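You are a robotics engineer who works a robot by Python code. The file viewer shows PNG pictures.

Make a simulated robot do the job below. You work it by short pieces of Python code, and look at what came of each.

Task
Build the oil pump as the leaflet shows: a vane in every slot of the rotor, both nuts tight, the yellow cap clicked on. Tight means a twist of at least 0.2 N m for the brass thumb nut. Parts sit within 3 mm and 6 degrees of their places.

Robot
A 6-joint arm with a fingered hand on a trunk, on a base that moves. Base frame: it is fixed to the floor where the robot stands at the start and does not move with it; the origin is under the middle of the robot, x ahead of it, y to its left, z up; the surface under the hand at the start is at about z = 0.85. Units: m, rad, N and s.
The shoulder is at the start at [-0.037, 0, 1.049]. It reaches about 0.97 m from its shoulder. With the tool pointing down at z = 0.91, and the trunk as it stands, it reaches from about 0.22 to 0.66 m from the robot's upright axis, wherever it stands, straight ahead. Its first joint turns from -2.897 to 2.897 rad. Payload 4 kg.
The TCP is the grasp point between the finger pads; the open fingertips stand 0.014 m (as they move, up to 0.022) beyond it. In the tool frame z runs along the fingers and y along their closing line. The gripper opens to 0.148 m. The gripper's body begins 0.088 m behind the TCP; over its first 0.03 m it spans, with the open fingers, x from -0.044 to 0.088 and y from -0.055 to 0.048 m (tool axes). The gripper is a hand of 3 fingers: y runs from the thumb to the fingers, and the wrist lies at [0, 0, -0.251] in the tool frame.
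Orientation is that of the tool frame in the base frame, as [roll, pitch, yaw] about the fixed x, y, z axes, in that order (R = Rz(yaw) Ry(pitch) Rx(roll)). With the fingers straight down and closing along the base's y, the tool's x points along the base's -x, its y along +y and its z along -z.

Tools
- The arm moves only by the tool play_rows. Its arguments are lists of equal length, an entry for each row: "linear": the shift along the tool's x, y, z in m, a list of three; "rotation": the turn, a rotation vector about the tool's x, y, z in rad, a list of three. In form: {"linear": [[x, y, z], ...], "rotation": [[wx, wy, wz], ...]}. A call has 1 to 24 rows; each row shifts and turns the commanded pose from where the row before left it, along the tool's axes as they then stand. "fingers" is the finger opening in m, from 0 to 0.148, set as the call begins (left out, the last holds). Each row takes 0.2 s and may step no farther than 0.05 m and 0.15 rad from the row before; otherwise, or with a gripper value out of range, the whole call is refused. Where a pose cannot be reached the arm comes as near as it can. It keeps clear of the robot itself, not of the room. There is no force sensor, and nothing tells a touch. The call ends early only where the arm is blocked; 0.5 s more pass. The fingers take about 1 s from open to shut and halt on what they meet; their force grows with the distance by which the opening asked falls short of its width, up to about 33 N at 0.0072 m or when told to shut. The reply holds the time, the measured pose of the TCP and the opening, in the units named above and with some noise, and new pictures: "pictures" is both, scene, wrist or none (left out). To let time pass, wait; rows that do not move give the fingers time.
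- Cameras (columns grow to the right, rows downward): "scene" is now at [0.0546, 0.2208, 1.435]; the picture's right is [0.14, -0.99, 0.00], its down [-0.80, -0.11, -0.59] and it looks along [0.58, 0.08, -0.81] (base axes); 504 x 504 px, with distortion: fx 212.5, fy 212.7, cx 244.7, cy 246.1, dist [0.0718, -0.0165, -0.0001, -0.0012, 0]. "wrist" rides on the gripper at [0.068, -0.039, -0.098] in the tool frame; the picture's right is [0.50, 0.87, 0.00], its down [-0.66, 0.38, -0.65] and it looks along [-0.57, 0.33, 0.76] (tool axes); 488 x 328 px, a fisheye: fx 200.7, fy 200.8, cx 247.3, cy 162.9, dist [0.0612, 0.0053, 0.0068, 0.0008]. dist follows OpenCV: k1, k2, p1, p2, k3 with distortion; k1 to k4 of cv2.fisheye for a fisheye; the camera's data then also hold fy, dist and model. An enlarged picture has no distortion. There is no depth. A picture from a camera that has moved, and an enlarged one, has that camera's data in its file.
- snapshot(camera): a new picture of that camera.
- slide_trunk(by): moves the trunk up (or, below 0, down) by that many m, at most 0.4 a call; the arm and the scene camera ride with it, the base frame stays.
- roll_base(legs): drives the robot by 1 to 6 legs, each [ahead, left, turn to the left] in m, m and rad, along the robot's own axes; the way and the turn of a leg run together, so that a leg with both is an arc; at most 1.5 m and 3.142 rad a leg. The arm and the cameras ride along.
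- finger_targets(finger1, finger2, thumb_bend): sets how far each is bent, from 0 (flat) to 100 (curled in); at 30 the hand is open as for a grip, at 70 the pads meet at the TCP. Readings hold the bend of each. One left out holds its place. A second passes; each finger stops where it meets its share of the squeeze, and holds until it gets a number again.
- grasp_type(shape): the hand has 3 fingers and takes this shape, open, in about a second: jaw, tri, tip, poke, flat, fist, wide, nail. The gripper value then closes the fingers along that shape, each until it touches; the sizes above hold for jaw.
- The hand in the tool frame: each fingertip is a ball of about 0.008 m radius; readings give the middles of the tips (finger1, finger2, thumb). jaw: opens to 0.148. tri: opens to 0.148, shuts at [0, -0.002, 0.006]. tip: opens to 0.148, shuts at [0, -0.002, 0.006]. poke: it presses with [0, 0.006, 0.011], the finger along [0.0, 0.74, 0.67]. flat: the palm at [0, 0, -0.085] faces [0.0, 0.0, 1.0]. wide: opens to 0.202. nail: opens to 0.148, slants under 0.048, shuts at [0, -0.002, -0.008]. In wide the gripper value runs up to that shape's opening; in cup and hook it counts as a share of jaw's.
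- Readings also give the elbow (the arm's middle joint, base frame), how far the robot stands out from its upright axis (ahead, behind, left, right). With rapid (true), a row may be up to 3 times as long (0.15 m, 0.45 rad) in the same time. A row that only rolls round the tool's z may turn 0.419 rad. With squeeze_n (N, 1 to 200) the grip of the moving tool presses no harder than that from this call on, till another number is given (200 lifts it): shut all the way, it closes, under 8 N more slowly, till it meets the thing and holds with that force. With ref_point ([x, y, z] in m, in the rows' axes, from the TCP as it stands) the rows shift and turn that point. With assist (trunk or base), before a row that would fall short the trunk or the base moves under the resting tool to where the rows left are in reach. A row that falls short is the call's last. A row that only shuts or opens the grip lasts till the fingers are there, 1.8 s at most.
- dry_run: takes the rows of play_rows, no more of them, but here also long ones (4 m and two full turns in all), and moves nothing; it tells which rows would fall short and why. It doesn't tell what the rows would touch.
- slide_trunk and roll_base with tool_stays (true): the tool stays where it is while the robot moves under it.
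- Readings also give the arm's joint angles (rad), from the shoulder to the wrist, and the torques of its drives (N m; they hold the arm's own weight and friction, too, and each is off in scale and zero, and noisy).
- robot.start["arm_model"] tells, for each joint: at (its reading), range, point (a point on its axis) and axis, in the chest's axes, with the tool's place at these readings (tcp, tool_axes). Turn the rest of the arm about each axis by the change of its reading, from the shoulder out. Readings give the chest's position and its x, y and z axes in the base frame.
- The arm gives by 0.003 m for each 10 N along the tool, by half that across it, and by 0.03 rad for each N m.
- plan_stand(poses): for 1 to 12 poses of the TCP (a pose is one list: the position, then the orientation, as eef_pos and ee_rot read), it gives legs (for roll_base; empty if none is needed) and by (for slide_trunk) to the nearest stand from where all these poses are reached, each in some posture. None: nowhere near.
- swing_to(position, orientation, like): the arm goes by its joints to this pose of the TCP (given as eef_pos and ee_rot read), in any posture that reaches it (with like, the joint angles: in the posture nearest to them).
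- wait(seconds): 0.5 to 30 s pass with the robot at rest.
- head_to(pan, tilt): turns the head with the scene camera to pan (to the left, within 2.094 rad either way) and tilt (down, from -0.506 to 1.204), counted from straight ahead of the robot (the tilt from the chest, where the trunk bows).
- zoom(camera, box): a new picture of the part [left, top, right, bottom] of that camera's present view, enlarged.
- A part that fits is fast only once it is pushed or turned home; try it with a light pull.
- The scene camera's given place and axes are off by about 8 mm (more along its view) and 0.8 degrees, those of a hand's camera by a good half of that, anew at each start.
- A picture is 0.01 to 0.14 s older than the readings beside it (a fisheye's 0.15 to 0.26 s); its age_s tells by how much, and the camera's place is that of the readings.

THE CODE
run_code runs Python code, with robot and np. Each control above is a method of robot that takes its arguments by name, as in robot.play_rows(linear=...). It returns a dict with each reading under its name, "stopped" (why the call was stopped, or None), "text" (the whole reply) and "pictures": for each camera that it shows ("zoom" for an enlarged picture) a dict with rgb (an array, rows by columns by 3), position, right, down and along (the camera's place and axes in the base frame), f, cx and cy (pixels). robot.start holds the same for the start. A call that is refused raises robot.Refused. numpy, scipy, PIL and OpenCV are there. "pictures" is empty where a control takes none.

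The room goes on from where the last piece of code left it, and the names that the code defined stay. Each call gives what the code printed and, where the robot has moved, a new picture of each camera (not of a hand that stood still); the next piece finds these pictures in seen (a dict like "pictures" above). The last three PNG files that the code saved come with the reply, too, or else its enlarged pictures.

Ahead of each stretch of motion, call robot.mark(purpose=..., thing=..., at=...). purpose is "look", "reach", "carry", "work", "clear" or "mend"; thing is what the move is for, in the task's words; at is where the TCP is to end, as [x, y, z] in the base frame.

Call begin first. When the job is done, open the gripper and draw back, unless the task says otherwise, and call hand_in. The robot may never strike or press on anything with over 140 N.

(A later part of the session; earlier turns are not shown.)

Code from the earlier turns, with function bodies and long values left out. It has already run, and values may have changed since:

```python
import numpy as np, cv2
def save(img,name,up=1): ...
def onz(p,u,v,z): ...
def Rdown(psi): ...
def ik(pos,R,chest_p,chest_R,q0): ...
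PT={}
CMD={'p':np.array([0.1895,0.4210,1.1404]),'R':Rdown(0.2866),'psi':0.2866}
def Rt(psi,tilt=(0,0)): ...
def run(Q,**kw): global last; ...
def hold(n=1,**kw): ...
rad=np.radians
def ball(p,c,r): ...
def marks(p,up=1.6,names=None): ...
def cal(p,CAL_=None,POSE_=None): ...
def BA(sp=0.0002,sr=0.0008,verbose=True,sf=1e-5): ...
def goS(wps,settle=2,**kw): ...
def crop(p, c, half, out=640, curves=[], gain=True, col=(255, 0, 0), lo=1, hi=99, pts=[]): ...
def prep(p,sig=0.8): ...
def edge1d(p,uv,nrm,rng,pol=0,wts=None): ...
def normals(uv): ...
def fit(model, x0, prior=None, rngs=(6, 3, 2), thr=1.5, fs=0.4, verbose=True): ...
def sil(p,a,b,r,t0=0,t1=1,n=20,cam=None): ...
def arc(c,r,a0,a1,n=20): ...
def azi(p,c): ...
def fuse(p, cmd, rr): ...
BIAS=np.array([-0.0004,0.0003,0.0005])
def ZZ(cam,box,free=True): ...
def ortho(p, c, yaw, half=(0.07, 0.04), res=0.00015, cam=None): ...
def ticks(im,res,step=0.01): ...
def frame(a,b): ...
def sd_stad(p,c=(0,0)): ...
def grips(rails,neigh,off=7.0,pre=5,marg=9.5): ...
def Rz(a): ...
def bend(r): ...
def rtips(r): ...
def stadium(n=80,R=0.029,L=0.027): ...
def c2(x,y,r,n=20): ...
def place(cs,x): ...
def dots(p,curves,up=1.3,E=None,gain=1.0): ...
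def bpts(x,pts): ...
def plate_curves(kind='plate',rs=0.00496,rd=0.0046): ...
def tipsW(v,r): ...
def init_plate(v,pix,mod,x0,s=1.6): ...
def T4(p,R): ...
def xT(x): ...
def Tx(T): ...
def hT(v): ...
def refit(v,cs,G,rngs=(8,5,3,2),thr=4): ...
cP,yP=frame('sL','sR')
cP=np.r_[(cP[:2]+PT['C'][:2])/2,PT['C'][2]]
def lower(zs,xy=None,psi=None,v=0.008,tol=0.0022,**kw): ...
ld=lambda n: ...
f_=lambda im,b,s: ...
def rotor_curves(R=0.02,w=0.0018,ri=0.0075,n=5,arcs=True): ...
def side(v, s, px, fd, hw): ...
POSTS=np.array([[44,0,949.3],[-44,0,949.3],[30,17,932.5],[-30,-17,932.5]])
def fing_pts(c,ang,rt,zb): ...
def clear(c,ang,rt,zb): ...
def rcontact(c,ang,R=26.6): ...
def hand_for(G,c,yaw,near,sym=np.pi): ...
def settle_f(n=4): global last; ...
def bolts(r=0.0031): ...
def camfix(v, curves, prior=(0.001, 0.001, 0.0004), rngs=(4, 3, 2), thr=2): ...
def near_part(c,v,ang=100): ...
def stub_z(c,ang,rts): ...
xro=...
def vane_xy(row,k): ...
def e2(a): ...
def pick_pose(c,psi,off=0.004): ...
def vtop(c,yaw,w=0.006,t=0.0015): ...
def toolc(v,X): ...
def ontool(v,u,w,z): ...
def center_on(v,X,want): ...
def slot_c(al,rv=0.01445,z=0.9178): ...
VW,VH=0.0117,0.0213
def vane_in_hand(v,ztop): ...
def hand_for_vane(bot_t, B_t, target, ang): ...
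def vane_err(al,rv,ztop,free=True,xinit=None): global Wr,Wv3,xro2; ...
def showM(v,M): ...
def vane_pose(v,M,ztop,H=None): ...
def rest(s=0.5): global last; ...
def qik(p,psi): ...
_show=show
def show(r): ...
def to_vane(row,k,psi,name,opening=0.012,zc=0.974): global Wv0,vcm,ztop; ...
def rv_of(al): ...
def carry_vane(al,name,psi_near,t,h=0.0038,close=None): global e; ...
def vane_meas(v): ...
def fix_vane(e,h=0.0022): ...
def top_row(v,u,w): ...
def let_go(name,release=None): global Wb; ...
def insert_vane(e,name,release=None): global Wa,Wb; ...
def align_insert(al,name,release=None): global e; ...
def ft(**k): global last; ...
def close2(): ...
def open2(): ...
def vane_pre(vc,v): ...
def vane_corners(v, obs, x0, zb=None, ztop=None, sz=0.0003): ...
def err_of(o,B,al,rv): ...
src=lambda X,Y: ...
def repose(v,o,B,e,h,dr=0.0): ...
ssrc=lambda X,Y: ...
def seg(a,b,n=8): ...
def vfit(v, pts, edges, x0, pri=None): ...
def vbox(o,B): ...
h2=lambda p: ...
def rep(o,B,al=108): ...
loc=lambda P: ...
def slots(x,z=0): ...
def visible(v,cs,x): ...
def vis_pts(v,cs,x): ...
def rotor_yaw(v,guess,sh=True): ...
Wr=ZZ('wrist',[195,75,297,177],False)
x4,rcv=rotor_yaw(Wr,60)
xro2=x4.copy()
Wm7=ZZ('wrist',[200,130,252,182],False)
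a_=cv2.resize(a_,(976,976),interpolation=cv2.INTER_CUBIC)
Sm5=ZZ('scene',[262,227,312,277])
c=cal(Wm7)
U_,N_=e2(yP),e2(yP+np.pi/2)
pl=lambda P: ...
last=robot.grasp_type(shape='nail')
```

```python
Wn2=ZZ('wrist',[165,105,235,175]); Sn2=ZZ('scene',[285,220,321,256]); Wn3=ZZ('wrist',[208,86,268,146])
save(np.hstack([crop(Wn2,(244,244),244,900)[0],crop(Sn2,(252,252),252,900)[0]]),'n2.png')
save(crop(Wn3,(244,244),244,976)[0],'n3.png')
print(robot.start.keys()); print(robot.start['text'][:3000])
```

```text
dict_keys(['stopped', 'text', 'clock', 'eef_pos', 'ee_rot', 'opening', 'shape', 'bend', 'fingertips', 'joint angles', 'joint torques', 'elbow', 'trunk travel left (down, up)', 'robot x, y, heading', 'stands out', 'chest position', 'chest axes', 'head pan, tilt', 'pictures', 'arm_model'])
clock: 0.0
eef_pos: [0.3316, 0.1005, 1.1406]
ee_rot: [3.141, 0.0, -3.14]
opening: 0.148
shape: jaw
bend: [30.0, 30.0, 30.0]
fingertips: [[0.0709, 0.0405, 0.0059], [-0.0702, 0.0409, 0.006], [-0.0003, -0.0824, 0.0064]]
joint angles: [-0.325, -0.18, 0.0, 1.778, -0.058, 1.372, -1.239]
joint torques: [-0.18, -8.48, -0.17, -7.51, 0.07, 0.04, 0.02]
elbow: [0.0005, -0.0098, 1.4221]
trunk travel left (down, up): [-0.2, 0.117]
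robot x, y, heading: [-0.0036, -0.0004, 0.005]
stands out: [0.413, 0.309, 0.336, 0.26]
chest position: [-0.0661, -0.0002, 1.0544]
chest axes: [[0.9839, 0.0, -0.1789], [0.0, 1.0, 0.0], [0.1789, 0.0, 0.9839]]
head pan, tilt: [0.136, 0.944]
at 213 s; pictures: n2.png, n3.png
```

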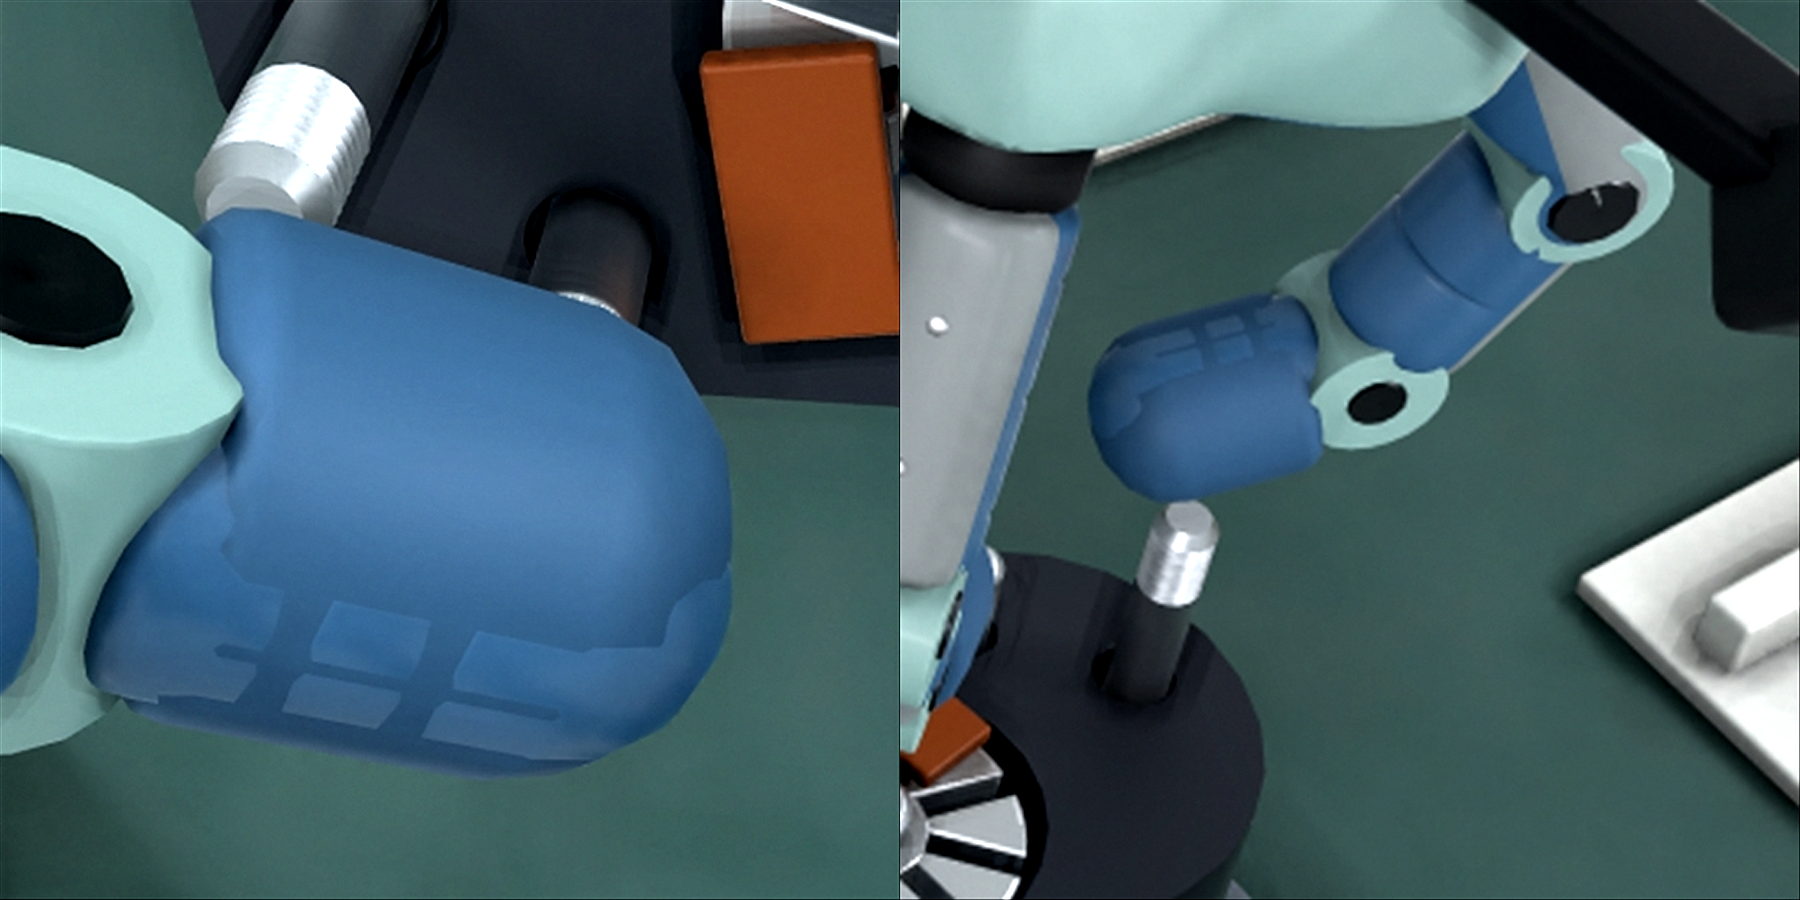

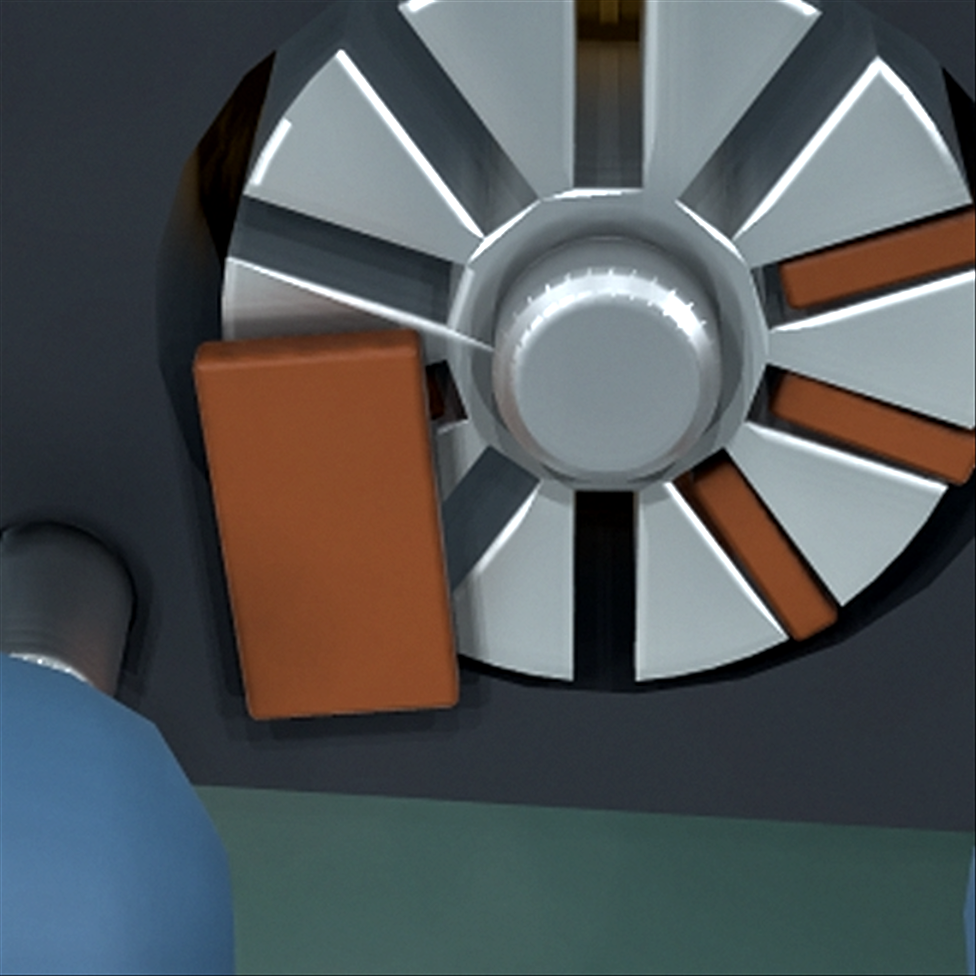

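```python
print(robot.start['arm_model'])
c=cal(Wn3); x5,rcv=rotor_yaw(Wn3,58.6); xro2=x5
Pc=[onz(c,q[0]/2,q[1]/2,xro2[2]+0.00296) for q in [(193,365),(421,352),(460,708),(248,722)]]
for P in Pc: print(pl(P))
print(np.linalg.norm(np.diff(np.array(Pc+Pc[:1]),axis=0),axis=1)*1e3)
for q in [(192,786),(600,812),(970,831)]: print('edge',pl(onz(c,q[0]/2,q[1]/2,xro2[2])))
```

```text
{'at': [-0.32498, -0.17994, 0.0, 1.77919, -0.05847, 1.37183, -1.23936], 'range': [[-2.86234, 2.86234], [-1.46608, 2.05949], [0.0, 0.0], [0.03491, 2.56563], [-2.86234, 2.86234], [-2.00713, 2.00713], [-3.00197, 3.00197]], 'point': [[0.03, 0.0, -0.1675], [0.03, 0.0, 0.0], [0.011, -0.0064, 0.1105], [0.002, -0.0094, 0.3752], [0.1077, 0.0262, 0.41], [0.3304, 0.1012, 0.4033], [0.3429, 0.1012, 0.3345]], 'axis': [[0.0, 0.0, -1.0], [-0.3192, 0.9477, 0.0], [0.0, 0.0, 0.0], [-0.3192, 0.9477, 0.0], [0.9473, 0.3191, -0.0285], [-0.3202, 0.9455, -0.0583], [0.1791, 0.0, -0.9838]], 'slides': [False, False, False, False, False, False, False], 'tcp': [0.3753, 0.1012, 0.1567], 'tool_axes': [[-0.9838, -0.0001, -0.1791], [-0.0001, 1.0, 0.0], [0.1791, 0.0, -0.9838]]}
91 [245.7 178.8 918.3] 58.47
[-21.6  -1.7   3. ]
[-9.8  0.1  3. ]
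[ -6.5 -21.1   3. ]
[-18.5 -23.1   3. ]
[11.9951 21.4237 12.1436 21.5995]
edge [-22.  -29.6   0. ]
edge [  2.1 -29.3   0. ]
edge [ 24.3 -28.6   0. ]
at 213 s; pictures: none, as the robot has not moved
```

```python
cp=np.array(last['chest position']);cRm=np.array(last['chest axes']).T
def ikR(p,R,q0=None):
    return ik(np.array(p),R,cp,cRm,np.array(last['joint angles']) if q0 is None else q0)
W=lambda a,b,z=0.: xro2[:3]+(a*U_+b*N_+[0,0,z])*1e-3
def tl(az,t): return t*e2(az+np.pi/2)[:2]    # hand leans towards azimuth az
for al in (270,279,290):
  az=yP+rad(al)-2*np.pi; psi=az-rad(30); q=np.array(last['joint angles'])
  for t in (20,45,60,70,80,90):
    out=ikR(W(0,-42,1),Rt(psi,tl(az,rad(t))),q); q=out[0]; print(al,t,np.round(q,2),out[1:])
print(Rt(0,tl(0,0.5))[:,2])
```

```text
270 20 [ 0.31  0.35  0.    1.78 -0.06  1.18 -1.34] (np.float64(8.178977698226248e-10),)
270 45 [ 0.26  0.63  0.    1.44 -0.15  1.66 -1.28] (np.float64(1.3779771452338667e-14),)
270 60 [ 0.24  0.81  0.    1.25 -0.2   1.93 -1.28] (np.float64(6.405397225600406e-10),)
270 70 [ 0.23  0.92  0.    1.13 -0.24  2.1  -1.29] (np.float64(3.619661206476665e-11),)
270 80 [ 0.22  1.03  0.    1.03 -0.28  2.27 -1.31] (np.float64(1.1218246957890267e-10),)
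270 90 [ 0.22  1.13  0.    0.96 -0.33  2.41 -1.34] (np.float64(4.920032534179086e-10),)
279 20 [ 0.28  0.33  0.    1.8  -0.11  1.16 -1.44] (np.float64(2.5405129686860146e-10),)
279 45 [ 0.21  0.61  0.    1.48 -0.23  1.62 -1.35] (np.float64(1.0835089298989377e-13),)
279 60 [ 0.18  0.78  0.    1.3  -0.29  1.88 -1.35] (np.float64(1.3193350481748053e-09),)
279 70 [ 0.17  0.89  0.    1.2  -0.34  2.05 -1.36] (np.float64(5.3624202657283234e-11),)
279 80 [ 0.16  1.    0.    1.11 -0.39  2.2  -1.38] (np.float64(9.954345297397503e-11),)
279 90 [ 0.16  1.09  0.    1.03 -0.46  2.34 -1.41] (np.float64(2.763925837711585e-10),)
290 20 [ 0.25  0.32  0.    1.83 -0.17  1.12 -1.56] (np.float64(2.9636014237133657e-11),)
290 45 [ 0.15  0.57  0.    1.54 -0.33  1.56 -1.44] (np.float64(9.012529430379581e-13),)
290 60 [ 0.12  0.74  0.    1.39 -0.41  1.81 -1.42] (np.float64(2.7358177226831216e-09),)
290 70 [ 0.1   0.84  0.    1.29 -0.46  1.96 -1.42] (np.float64(9.219284031971702e-11),)
290 80 [ 0.09  0.95  0.    1.21 -0.52  2.11 -1.43] (np.float64(1.2207858156128907e-10),)
290 90 [ 0.09  1.04  0.    1.15 -0.58  2.24 -1.46] (np.float64(2.1314699607776214e-10),)
[-0.4794  0.     -0.8776]
at 213 s; pictures: none, as the robot has not moved
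```

```python
def fingers_w(p,R,rt):
    P=[];Rr=[]
    for a in (30,150,270):
        pp,rr=fing_pts((0,0),a,rt,0.); pp=pp*[1,1,-1]+[0,0,6]; P.append(p+(pp*1e-3)@R.T); Rr.append(rr)
    return np.vstack(P),np.concatenate(Rr)
def clearR(p,R,rt):
    P,Rr=fingers_w(p,R,rt); d=(P-cP)*1e3; P=np.c_[d@U_,d@N_,P[:,2]*1e3]
    dxy=np.maximum(np.linalg.norm(P[:,None,:2]-POSTS[None,:,:2],axis=2)-[4,4,3,3],0); dz=np.maximum(P[:,2:]-POSTS[:,2],0)
    return (np.hypot(dxy,dz)-Rr[:,None]).min().round(1)
vcen=np.mean(Pc,0); axv=(Pc[2]+Pc[3]-Pc[0]-Pc[1]); av=np.arctan2(axv[1],axv[0]); print(pl(vcen),np.degrees(av-yP)%360)
psD=av-rad(279)+rad(129)+rad(90); psD=(psD+np.pi)%(2*np.pi)-np.pi; print(np.degrees(psD))
pD=vcen+0.00425*e2(av+np.pi/2)+0.001*e2(av); pD[2]=0.9385
print(clearR(pD-[0,0,0.004],Rdown(psD),8.5))
robot.mark(purpose='mend',thing='vane 5 (slide it over the ring edge)',at=[pD[0],pD[1],0.935])
last=robot.grasp_type(shape='jaw')
r=goS([(np.r_[(pD-BIAS)[:2],0.982],psD)],w=0.08,settle=0,fingers=0.001,squeeze_n=8)
r=goS([(np.r_[(pD-BIAS)[:2],0.9395],psD)],vend=0.004,acc=0.012,settle=0)
rest(0.6); _show(last); print(last['fingertips'])
Wd=ZZ('wrist',[195,75,297,177]); Sd=ZZ('scene',[264,232,304,272])
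save(np.hstack([crop(Wd,(244,244),244,900)[0],crop(Sd,(252,252),252,900)[0]]),'m6.png')
```

```text
[-14.1 -11.5   3. ] 278.4513029478408
-34.68977839662488
4.4
t 218.9 pos [260.9 173.3 939.9] err [0.7 0.7 0.4] rerr [ 2.1 -1.5  5.9] psi -34.7 open 0.0644 bend [62.0, 64.0, 40.0] q [0.44, 0.07, 0.0, 2.11, 0.108, 0.801, -1.194] tau [0.76, -11.89, -0.11, -5.94, 0.0, 0.0, 0.01] 
[[0.0184, 0.0111, 0.0062], [-0.0165, 0.0099, 0.0061], [0.0008, -0.0677, 0.006]]
at 221 s; pictures: scene, wrist, m6.png
```

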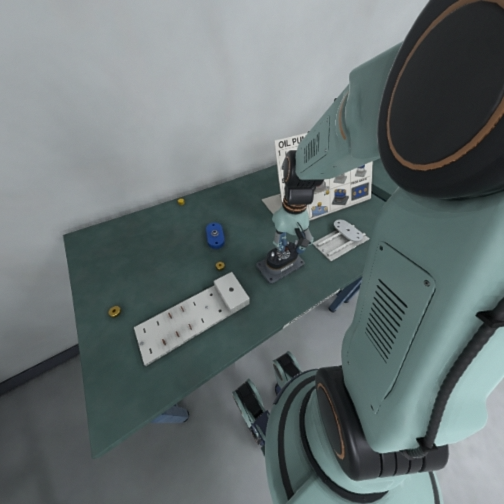

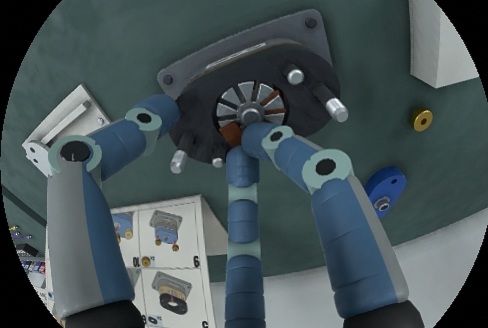

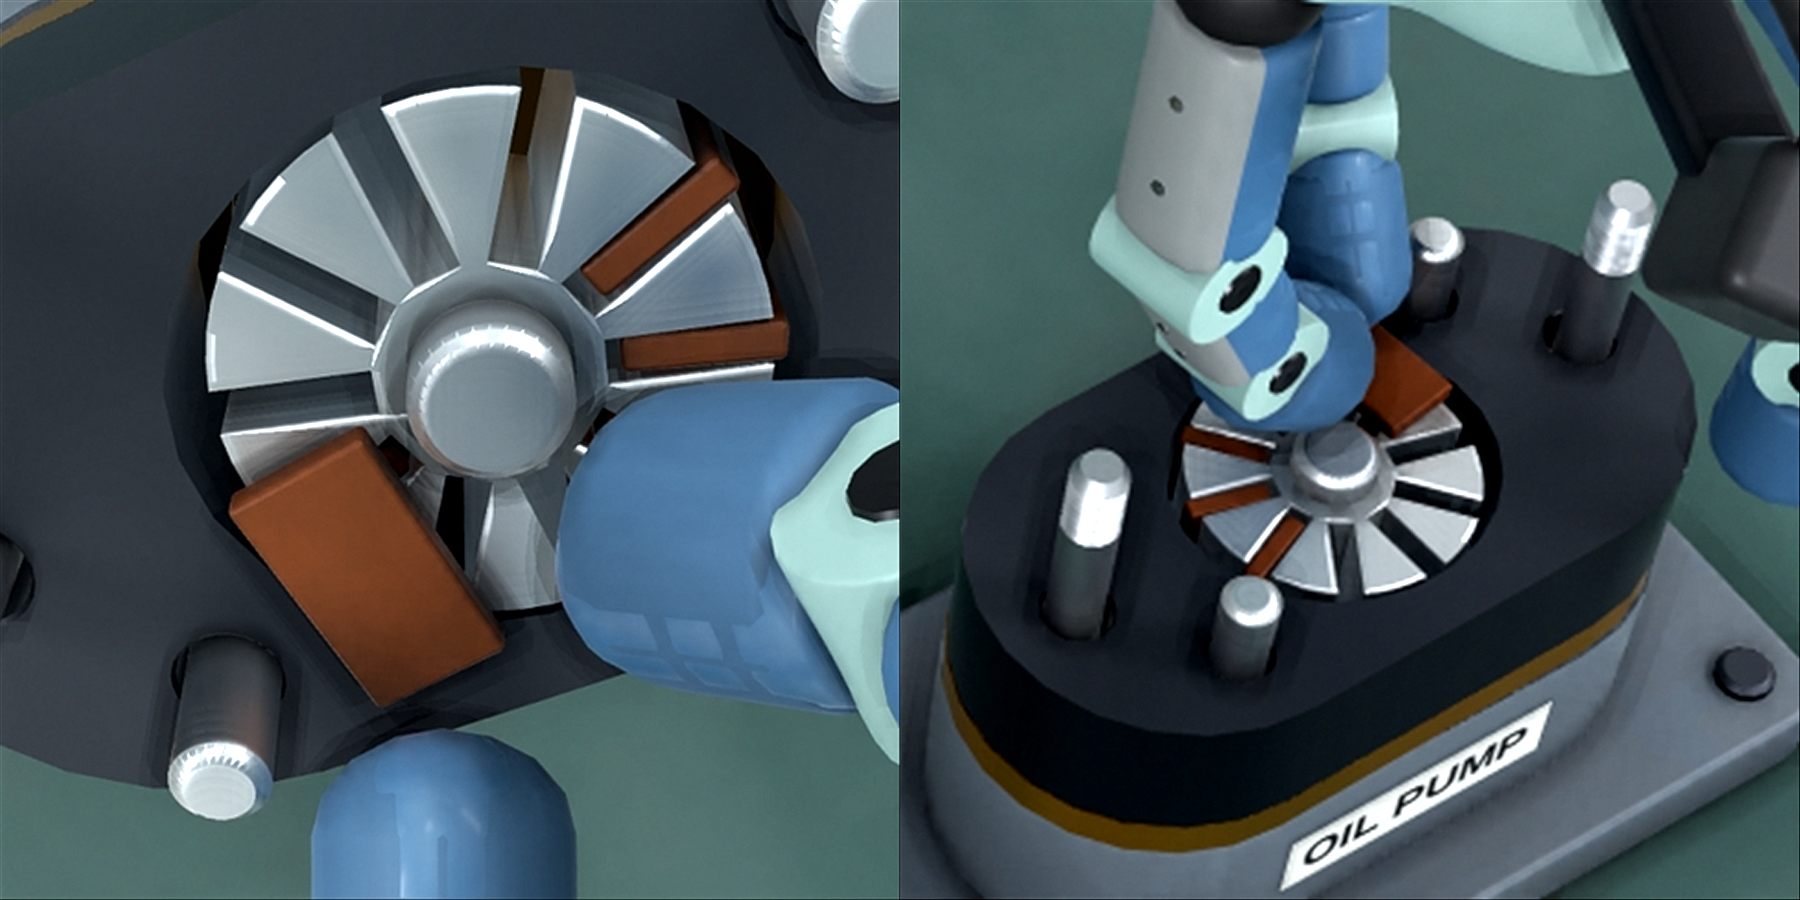

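```python
r=run(np.array([np.r_[CMD['p'][:2],0.943,CMD['psi'],0,0]]*5),fingers=0.0015,squeeze_n=33); rest(0.6); _show(last); print(last['fingertips'])
Wd=ZZ('wrist',[195,75,297,177])
x5,rcv=rotor_yaw(Wd,58.5); xro2=x5
for t in last['fingertips']: print('tip',pl(Wd['tp']+Wd['tR']@np.array(t)))
save(crop(Wd,(244,244),244,900)[0],'m6.png')
```

```text
t 224.2 pos [260.8 173.6 941.7] err [ 0.6  1.  -1.3] rerr [ 2.1 -1.5  5.9] psi -34.7 open 0.0001 bend [71.0, 71.0, 71.0] q [0.44, 0.065, 0.0, 2.105, 0.108, 0.81, -1.192] tau [0.87, -11.54, -0.28, -5.99, 0.11, 0.03, 0.0] 
[[0.0047, 0.0026, 0.0058], [-0.0049, 0.0018, 0.0058], [0.0003, -0.0061, 0.0042]]
94 [246.3 178.6 917.7] 58.38
tip [ -3.9 -11.4  18.7]
tip [-11.9 -16.8  18.7]
tip [-12.8  -7.3  20.3]
at 224 s; pictures: scene, wrist, m6.png
```

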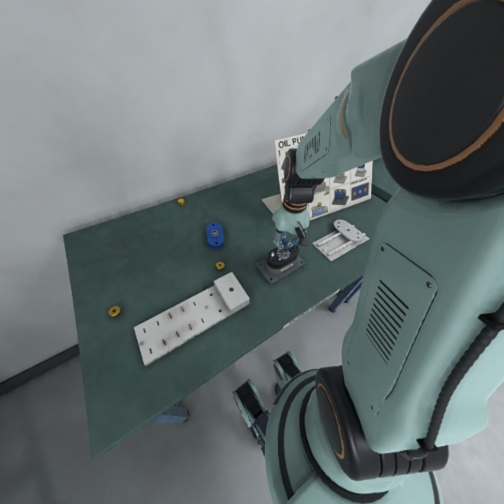

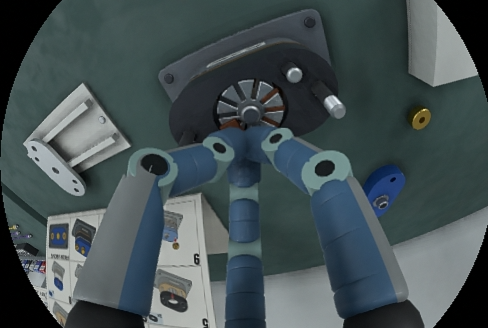

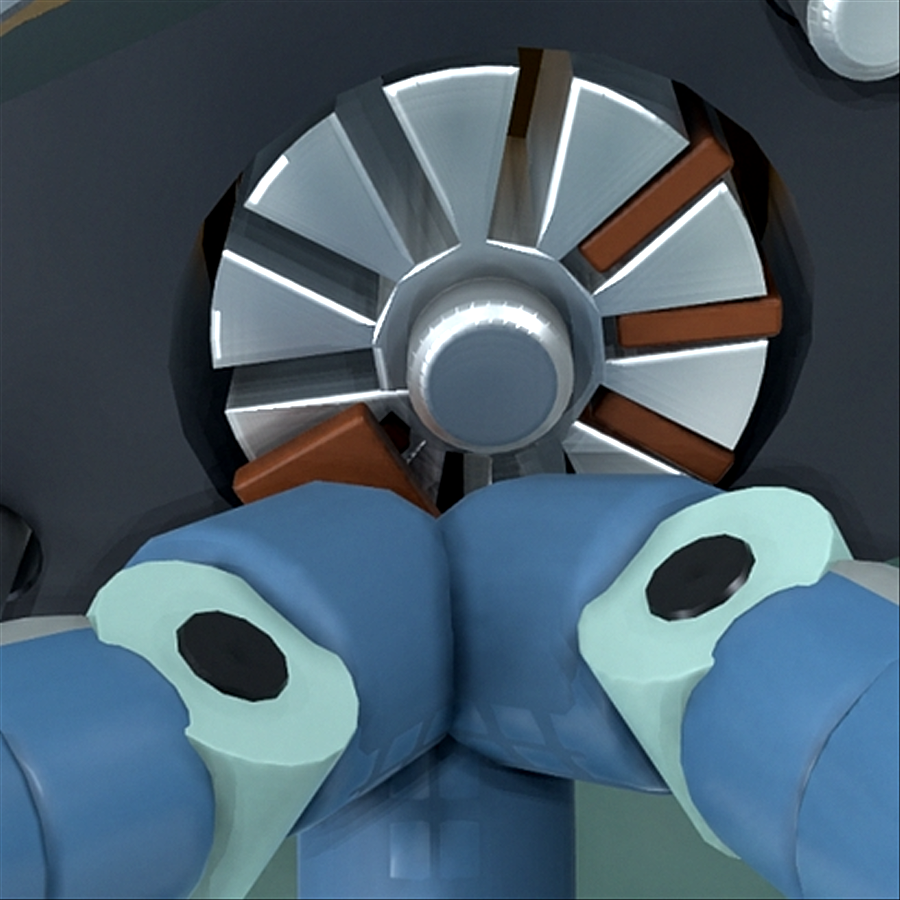

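```python
pa=CMD['p']-0.0043*U_; pa[2]=0.9338
r=run(np.array([np.r_[pa[:2],z,CMD['psi'],0,0] for z in (0.940,0.937,0.935,0.9338)]))
def vcorner(v,z=0.00296):
    return v
pb=pa-0.010*N_+0.0012*U_
r=goS([(pb,CMD['psi']-rad(8.4))],v=0.003,w=0.05,settle=0); rest(0.5); _show(last)
Wd=ZZ('wrist',[195,75,297,177],False)
x5,rcv=rotor_yaw(Wd,58.5); xro2=x5
for t in last['fingertips']: print('tip',pl(Wd['tp']+Wd['tR']@np.array(t)))
Sd=ZZ('scene',[264,232,304,272])
save(np.hstack([crop(Wd,(244,244),244,976)[0],crop(Sd,(252,252),252,976)[0]]),'m6.png')
```

```text
t 228.1 pos [268.2 174.1 933.8] err [-2.5  1.6  0. ] rerr [0.9 3.3 3.5] psi -43.1 open 0.0001 bend [78.0, 74.0, 93.0] q [0.433, 0.103, 0.0, 2.08, 0.106, 0.799, -1.033] tau [2.22, -11.64, -0.28, -6.73, -0.46, -0.65, -0.01] 
109 [244.8 178.4 918.3] 57.91
tip [-20.3 -33.   17.4]
tip [-20.4 -13.3  13.4]
tip [ -7.8 -27.4  15.4]
at 231 s; pictures: scene, wrist, m6.png
```

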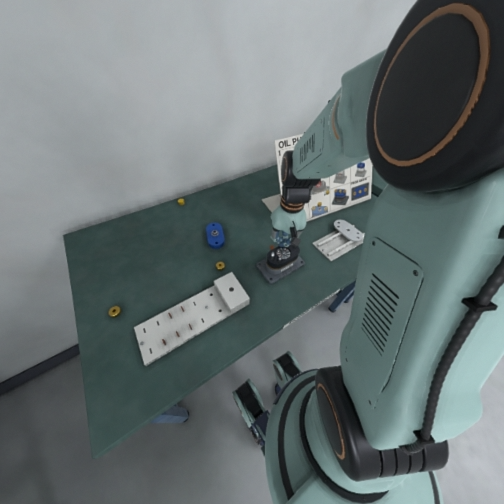

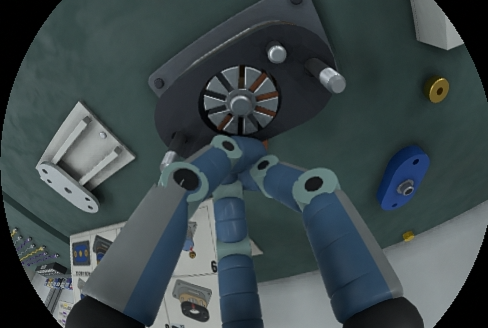

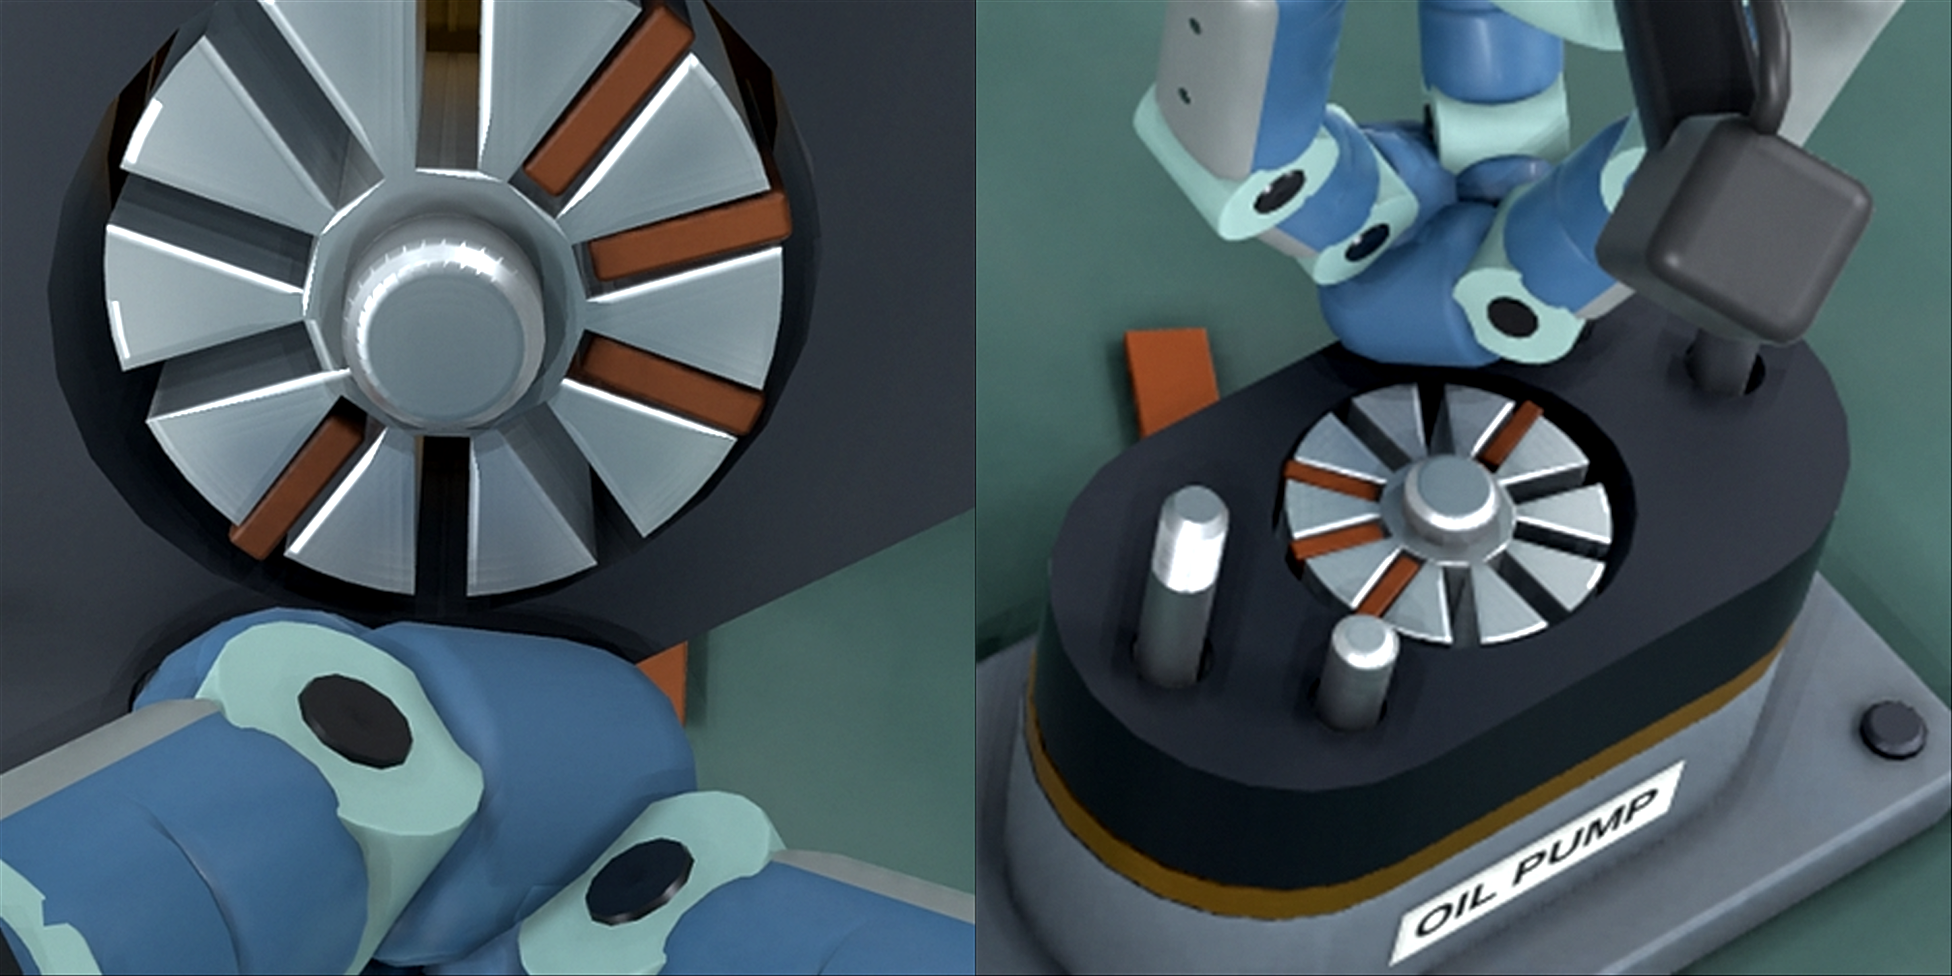

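```python
robot.mark(purpose='mend',thing='vane 5 (on the table behind the pump)',at=[CMD['p'][0],CMD['p'][1],0.99])
r=goS([(np.r_[CMD['p'][:2],0.99],CMD['psi'])],vstart=0.006,acc=0.012,settle=0)
last=robot.grasp_type(shape='nail'); rest(0.5); print(last['fingertips'],last['opening'],last['bend'])
Wt1=ZZ('wrist',[205,110,295,200]); St1=ZZ('scene',[205,225,295,315])
```

```text
[[0.0705, 0.0404, 0.0057], [-0.0712, 0.0407, 0.0056], [-0.0001, -0.0816, 0.0062]] 0.1468 [30.0, 30.0, 31.0]
at 235 s; pictures: scene, wrist, 509_zoom.png, 510_zoom.png
```

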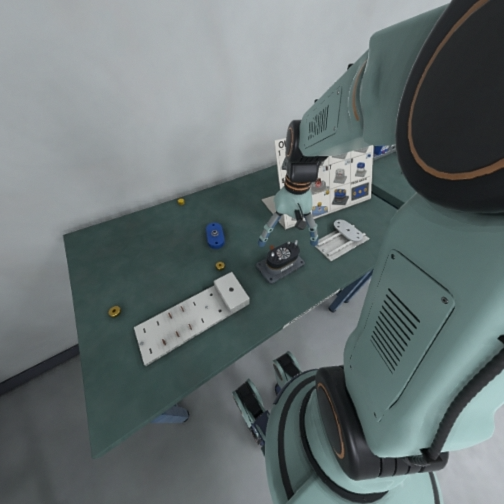

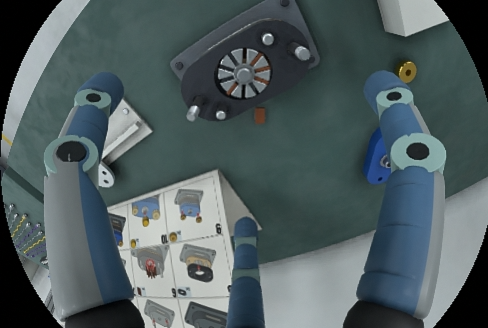

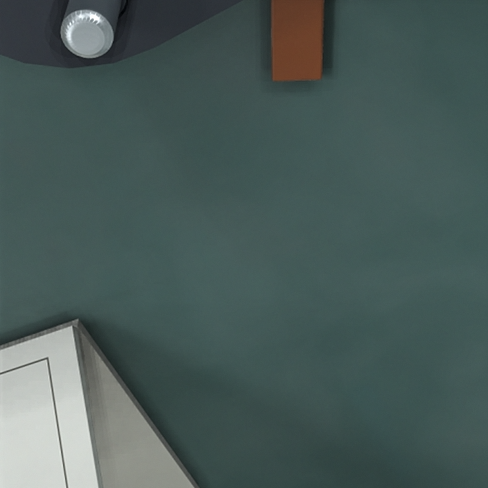

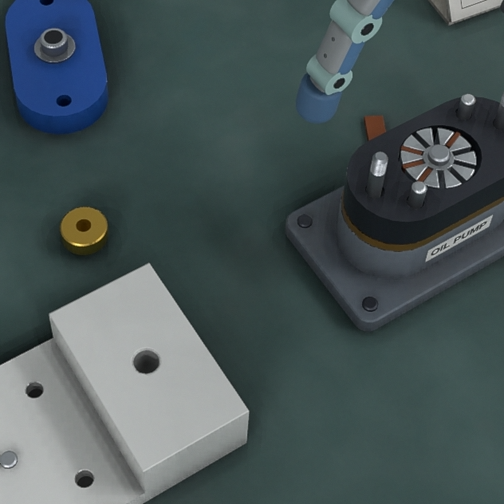

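```python
Wt2=ZZ('wrist',[232,88,288,144]); St2=ZZ('scene',[208,268,256,316]); Wt3=ZZ('wrist',[370,0,470,100])
save(crop(Wt2,(244,244),244,976)[0],'t2.png'); save(crop(St2,(252,252),252,1008)[0],'t3.png'); save(crop(Wt3,(244,244),244,976)[0],'t4.png')
print({k:np.round(np.array(v)*1e3,1) for k,v in PT.items()})
```

```text
{'C': array([245.5, 178.4, 890.3]), 'b1': array([258.6, 247.4, 863.5]), 'b2': array([197.4, 228.9, 863.5]), 'b3': array([233.1, 109.9, 863.5]), 'b4': array([294.8, 128.8, 863.5]), 'bF': array([338.4, -24.8, 869.4]), 'bF2': array([320.2, -12.3, 869.4]), 'bN': array([253.8, -48.9, 869.4]), 'bN2': array([272.2, -61.7, 869.4]), 'bc': array([296. , -36.8, 869.4]), 'dF': array([193.3, 415.6, 924. ]), 'dN': array([139.6, 399.4, 924. ]), 'gF': array([362. , -96.5, 869.4]), 'gF2': array([343.6, -84.2, 869.4]), 'gN': array([ 277.6, -122. ,  869.4]), 'gN2': array([ 295.9, -134.1,  869.4]), 'gc': array([ 319.8, -109.2,  869.4]), 'hL': array([220.6, 202.1, 890.3]), 'hR': array([270.4, 154.7, 890.3]), 'kFL': array([220.5, 401.1, 888.2]), 'kFR': array([237.8, 343.5, 888.2]), 'kNL': array([124.9, 372.3, 888.2]), 'kNR': array([142.2, 314.7, 888.2]), 'nut1': array([285.7, 371.9, 865.4]), 'r1': array([383.4, 545. , 872.6]), 'r2': array([374.5, 524.8, 872.6]), 'r3': array([432. , 486.4, 872.6]), 'r4': array([423. , 466.2, 872.6]), 'rot': array([181.6, 357.6, 914.2]), 'sL': array([233.2, 220.5, 949.3]), 'sR': array([258.6, 136.4, 949.3]), 'sc1': array([158.2, 434.5, 864.1]), 'sc2': array([108. , 600.3, 864.1]), 'sc3': array([265. ,  12.8, 854.9]), 'spout': array([421.6, 364.1, 879.4]), 'tFL': array([153.8, 621.6, 862.8]), 'tNL': array([ 58.1, 592.7, 862.8]), 'uF': array([465.3, 362.2, 868.7]), 'uN': array([377.5, 366.5, 868.7]), 'nut2': array([212.4, 673.2, 865.7]), 'lBL':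 array([211.7, 191.8, 869.2]), 'lBR': array([224.8, 147.5, 869.2]), 'lTL': array([212.2, 191.8, 881.1]), 'lTR': array([225. , 147.7, 881.1])}
at 235 s; pictures: t2.png, t3.png, t4.png
```

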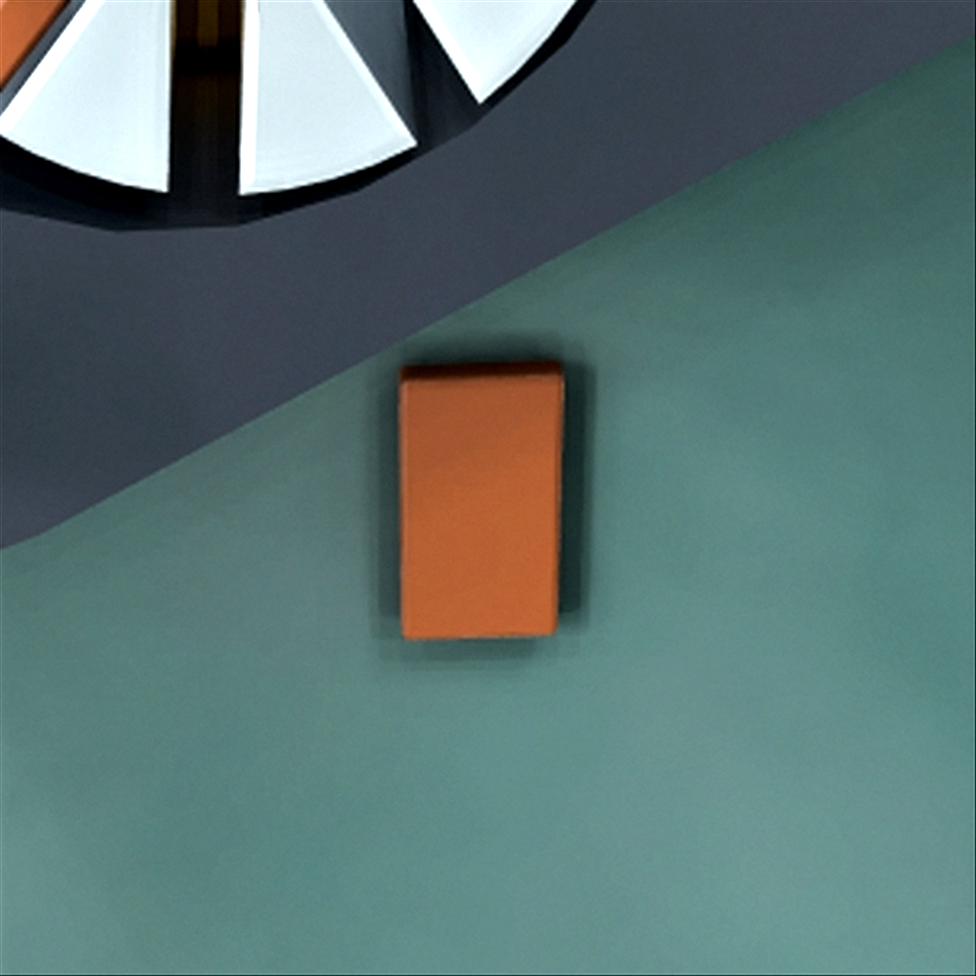

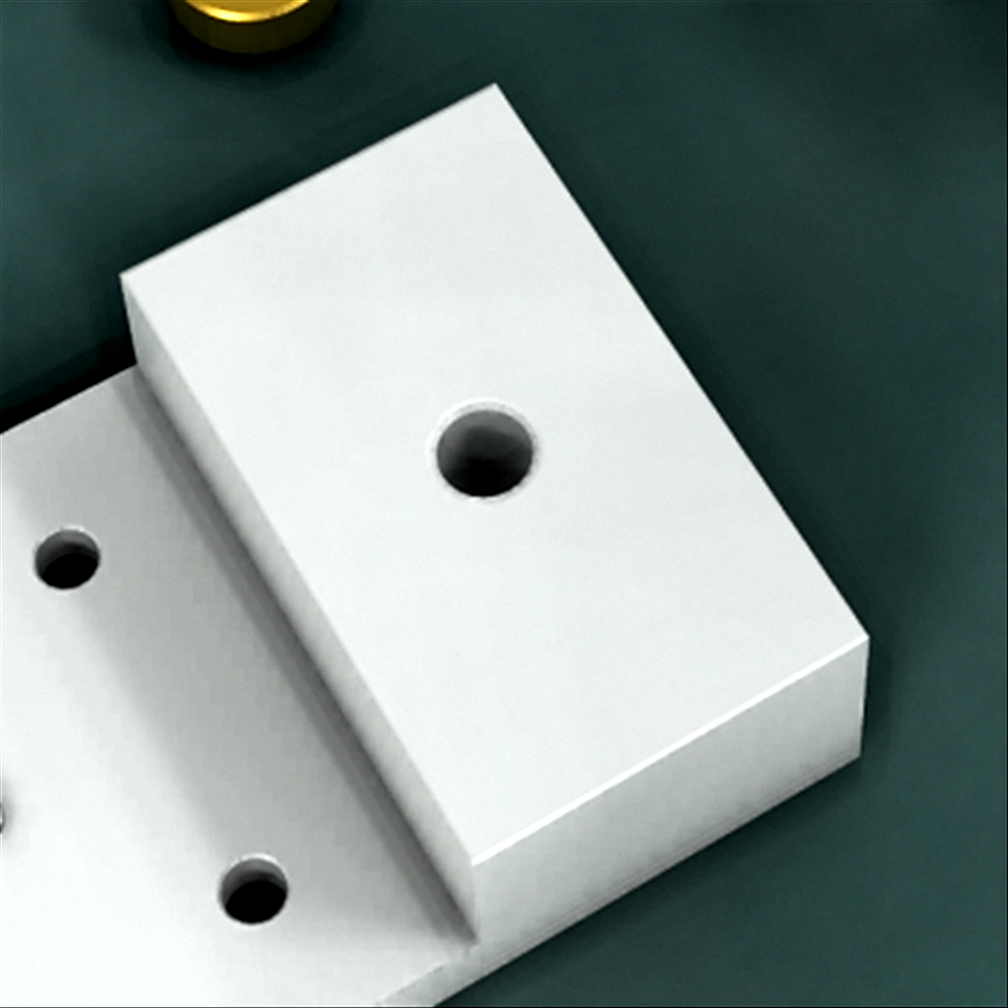

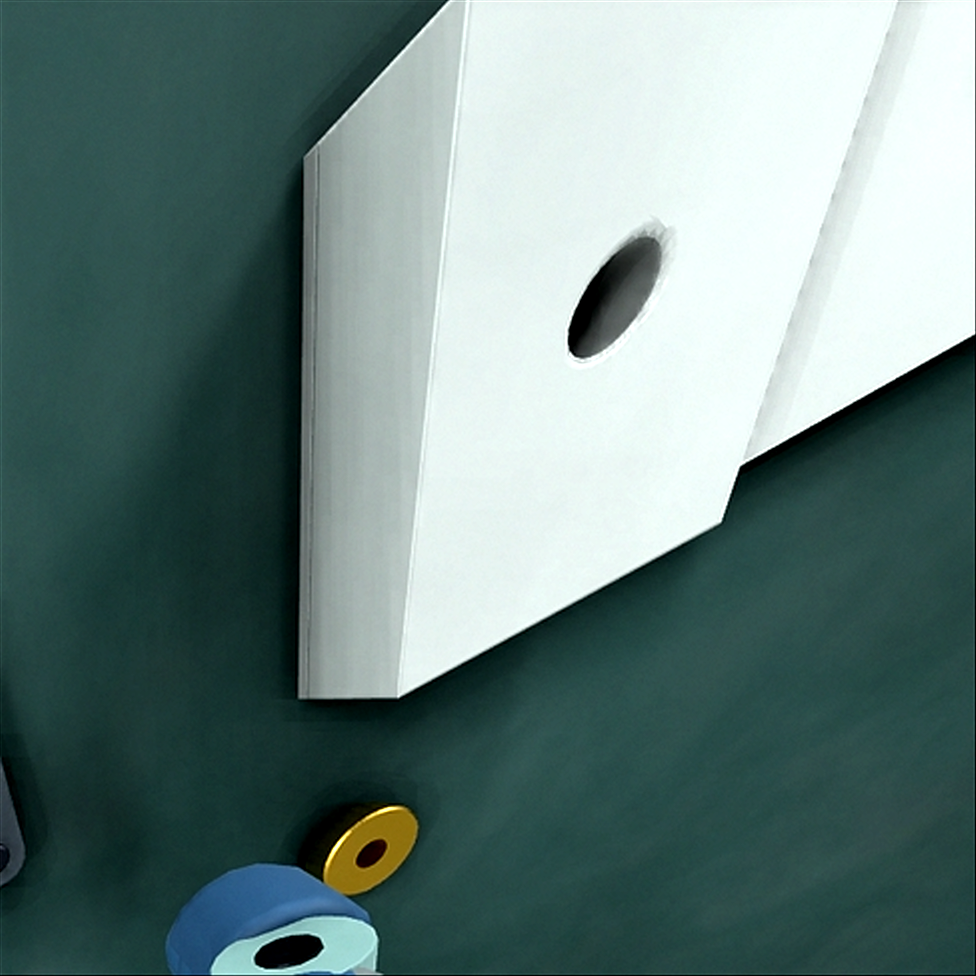

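```python
def flat_model(x):
    t=np.linspace(-0.8,0.8,12); a,b=VH/2+0.0001,VW/2+0.0001
    cs=[np.c_[t*a,0*t+b],np.c_[t*a,0*t-b],np.c_[0*t+a,t*b],np.c_[0*t-a,t*b]]
    return place(cs,x)
c=cal(Wt2); Pc=[onz(c,q[0]/2,q[1]/2,0.8503+0.00296) for q in [(399,381),(565,375),(557,636),(402,640)]]
print(np.linalg.norm(np.diff(np.array(Pc+Pc[:1]),axis=0),axis=1)*1e3)
vcen=np.mean(Pc,0); axv=(Pc[2]+Pc[3]-Pc[0]-Pc[1]); av=np.arctan2(axv[1],axv[0]); print(vcen*1e3,pl(vcen),np.degrees(av),np.degrees(av-yP)%360)
psN=av-np.pi/2-rad(30); print('psi',np.degrees(psN))
pN=vcen+0.004*e2(psN+rad(30))*(-1); pN[2]=0.850; print(pl(pN),qik(pN,psN))
for a in (-90,30,150):
    print([pl(pN+r_*1e-3*e2(psN+rad(a)))[:2] for r_ in (21,42,62)])
cs_=cal(St2); print(onz(cs_,496/2,83/2,0.8882),onz(cal(Wt3),398/2,697/2,0.8882),onz(cal(Wt3),299/2,698/2,0.8503))
```

```text
[12.1422 21.5227 12.0006 21.4027]
[320.4515 180.3859 853.26  ] [-20. -73. -65.] -11.273737111584405 241.8673442328813
psi -131.2737371115844
[-16.5 -74.9 -68.3] [0.3796 0.3559 0.     1.9752 0.1102 0.6462 0.5443]
[array([  1.4, -63.8]), array([ 19.2, -52.7]), array([ 36.2, -42.2])]
[array([-35., -65.]), array([-53.5, -55.1]), array([-71.2, -45.7])]
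[array([-15.8, -95.9]), array([ -15.1, -116.9]), array([ -14.5, -136.9])]
[0.2378 0.3434 0.8882] [0.238  0.3441 0.8882] [0.238  0.3443 0.8503]
at 235 s; pictures: none, as the robot has not moved
```

```python
def fray(u_,v_):
    K=np.array([[200.7,0,247.3],[0,200.8,162.9],[0,0,1]]); D=np.array([0.0612,0.0053,0.0068,0.0008])
    xy=cv2.fisheye.undistortPoints(np.array([[[u_,v_]]],float),K,D)[0,0]
    return np.array([0.5,0.866,0])*xy[0]+np.array([-0.658,0.38,-0.65])*xy[1]+np.array([-0.563,0.325,0.76])
o_=np.array([68,-39,-98.])
for nm,q in dict(nail_k1=(166,125),nail_k2=(91,152),jaw14_k1=(204,141),jaw14_k2=(135,159),open_k1=(93,99),open_k2=(72,153)).items():
    d=fray(*q); print(nm,[(o_+d*(xx-o_[0])/d[0]).round(1) for xx in (9,11)])
```

```text
nail_k1 [array([  9. , -50.1, -16.7]), array([ 11. , -49.8, -19.5])]
nail_k2 [array([  9. , -69.4, -50. ]), array([ 11. , -68.4, -51.7])]
jaw14_k1 [array([  9. , -29.8, -16.1]), array([ 11. , -30.2, -18.9])]
jaw14_k2 [array([  9. , -53.7, -44.6]), array([ 11. , -53.2, -46.4])]
open_k1 [array([  9. , -87.8, -21.1]), array([ 11. , -86.2, -23.7])]
open_k2 [array([  9. , -74.9, -54. ]), array([ 11. , -73.7, -55.5])]
at 235 s; pictures: none, as the robot has not moved
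```

```python
psN=rad(-133.1); pN=vcen-0.004*e2(psN+rad(30))+0.002*e2(av); pN[2]=0.862
robot.mark(purpose='mend',thing='vane 5 (on the table behind the pump)',at=[pN[0],pN[1],0.850])
g=pN-BIAS+0.002*e2(yP-np.pi/2)
r=goS([(np.r_[g[:2],0.975],psN),(np.r_[g[:2],0.862],psN)],blend=0.015,w=0.14,vend=0.005,acc=0.010,settle=0,fingers=0.026,squeeze_n=33)
rest(0.6); _show(last); print(last['fingertips'])
Wt4=ZZ('wrist',[205,85,287,167]); Wt5=ZZ('wrist',[100,20,400,320]); St4=ZZ('scene',[250,212,310,272])
```

```text
t 239.8 pos [325.2 184.8 861.1] err [-0.4  0.6 -0.9] rerr [-2.6  1.6  6.4] psi -133.1 open 0.0258 bend [68.0, 68.0, 56.0] q [0.377, 0.342, 0.0, 1.953, 0.098, 0.682, 0.586] tau [1.2, -15.83, -0.21, -5.47, 0.11, 0.05, 0.03] 
[[0.0183, 0.0107, -0.0082], [-0.0185, 0.0096, -0.0078], [-0.0002, -0.0216, -0.0081]]
at 240 s; pictures: scene, wrist, 517_zoom.png, 518_zoom.png, 519_zoom.png
```

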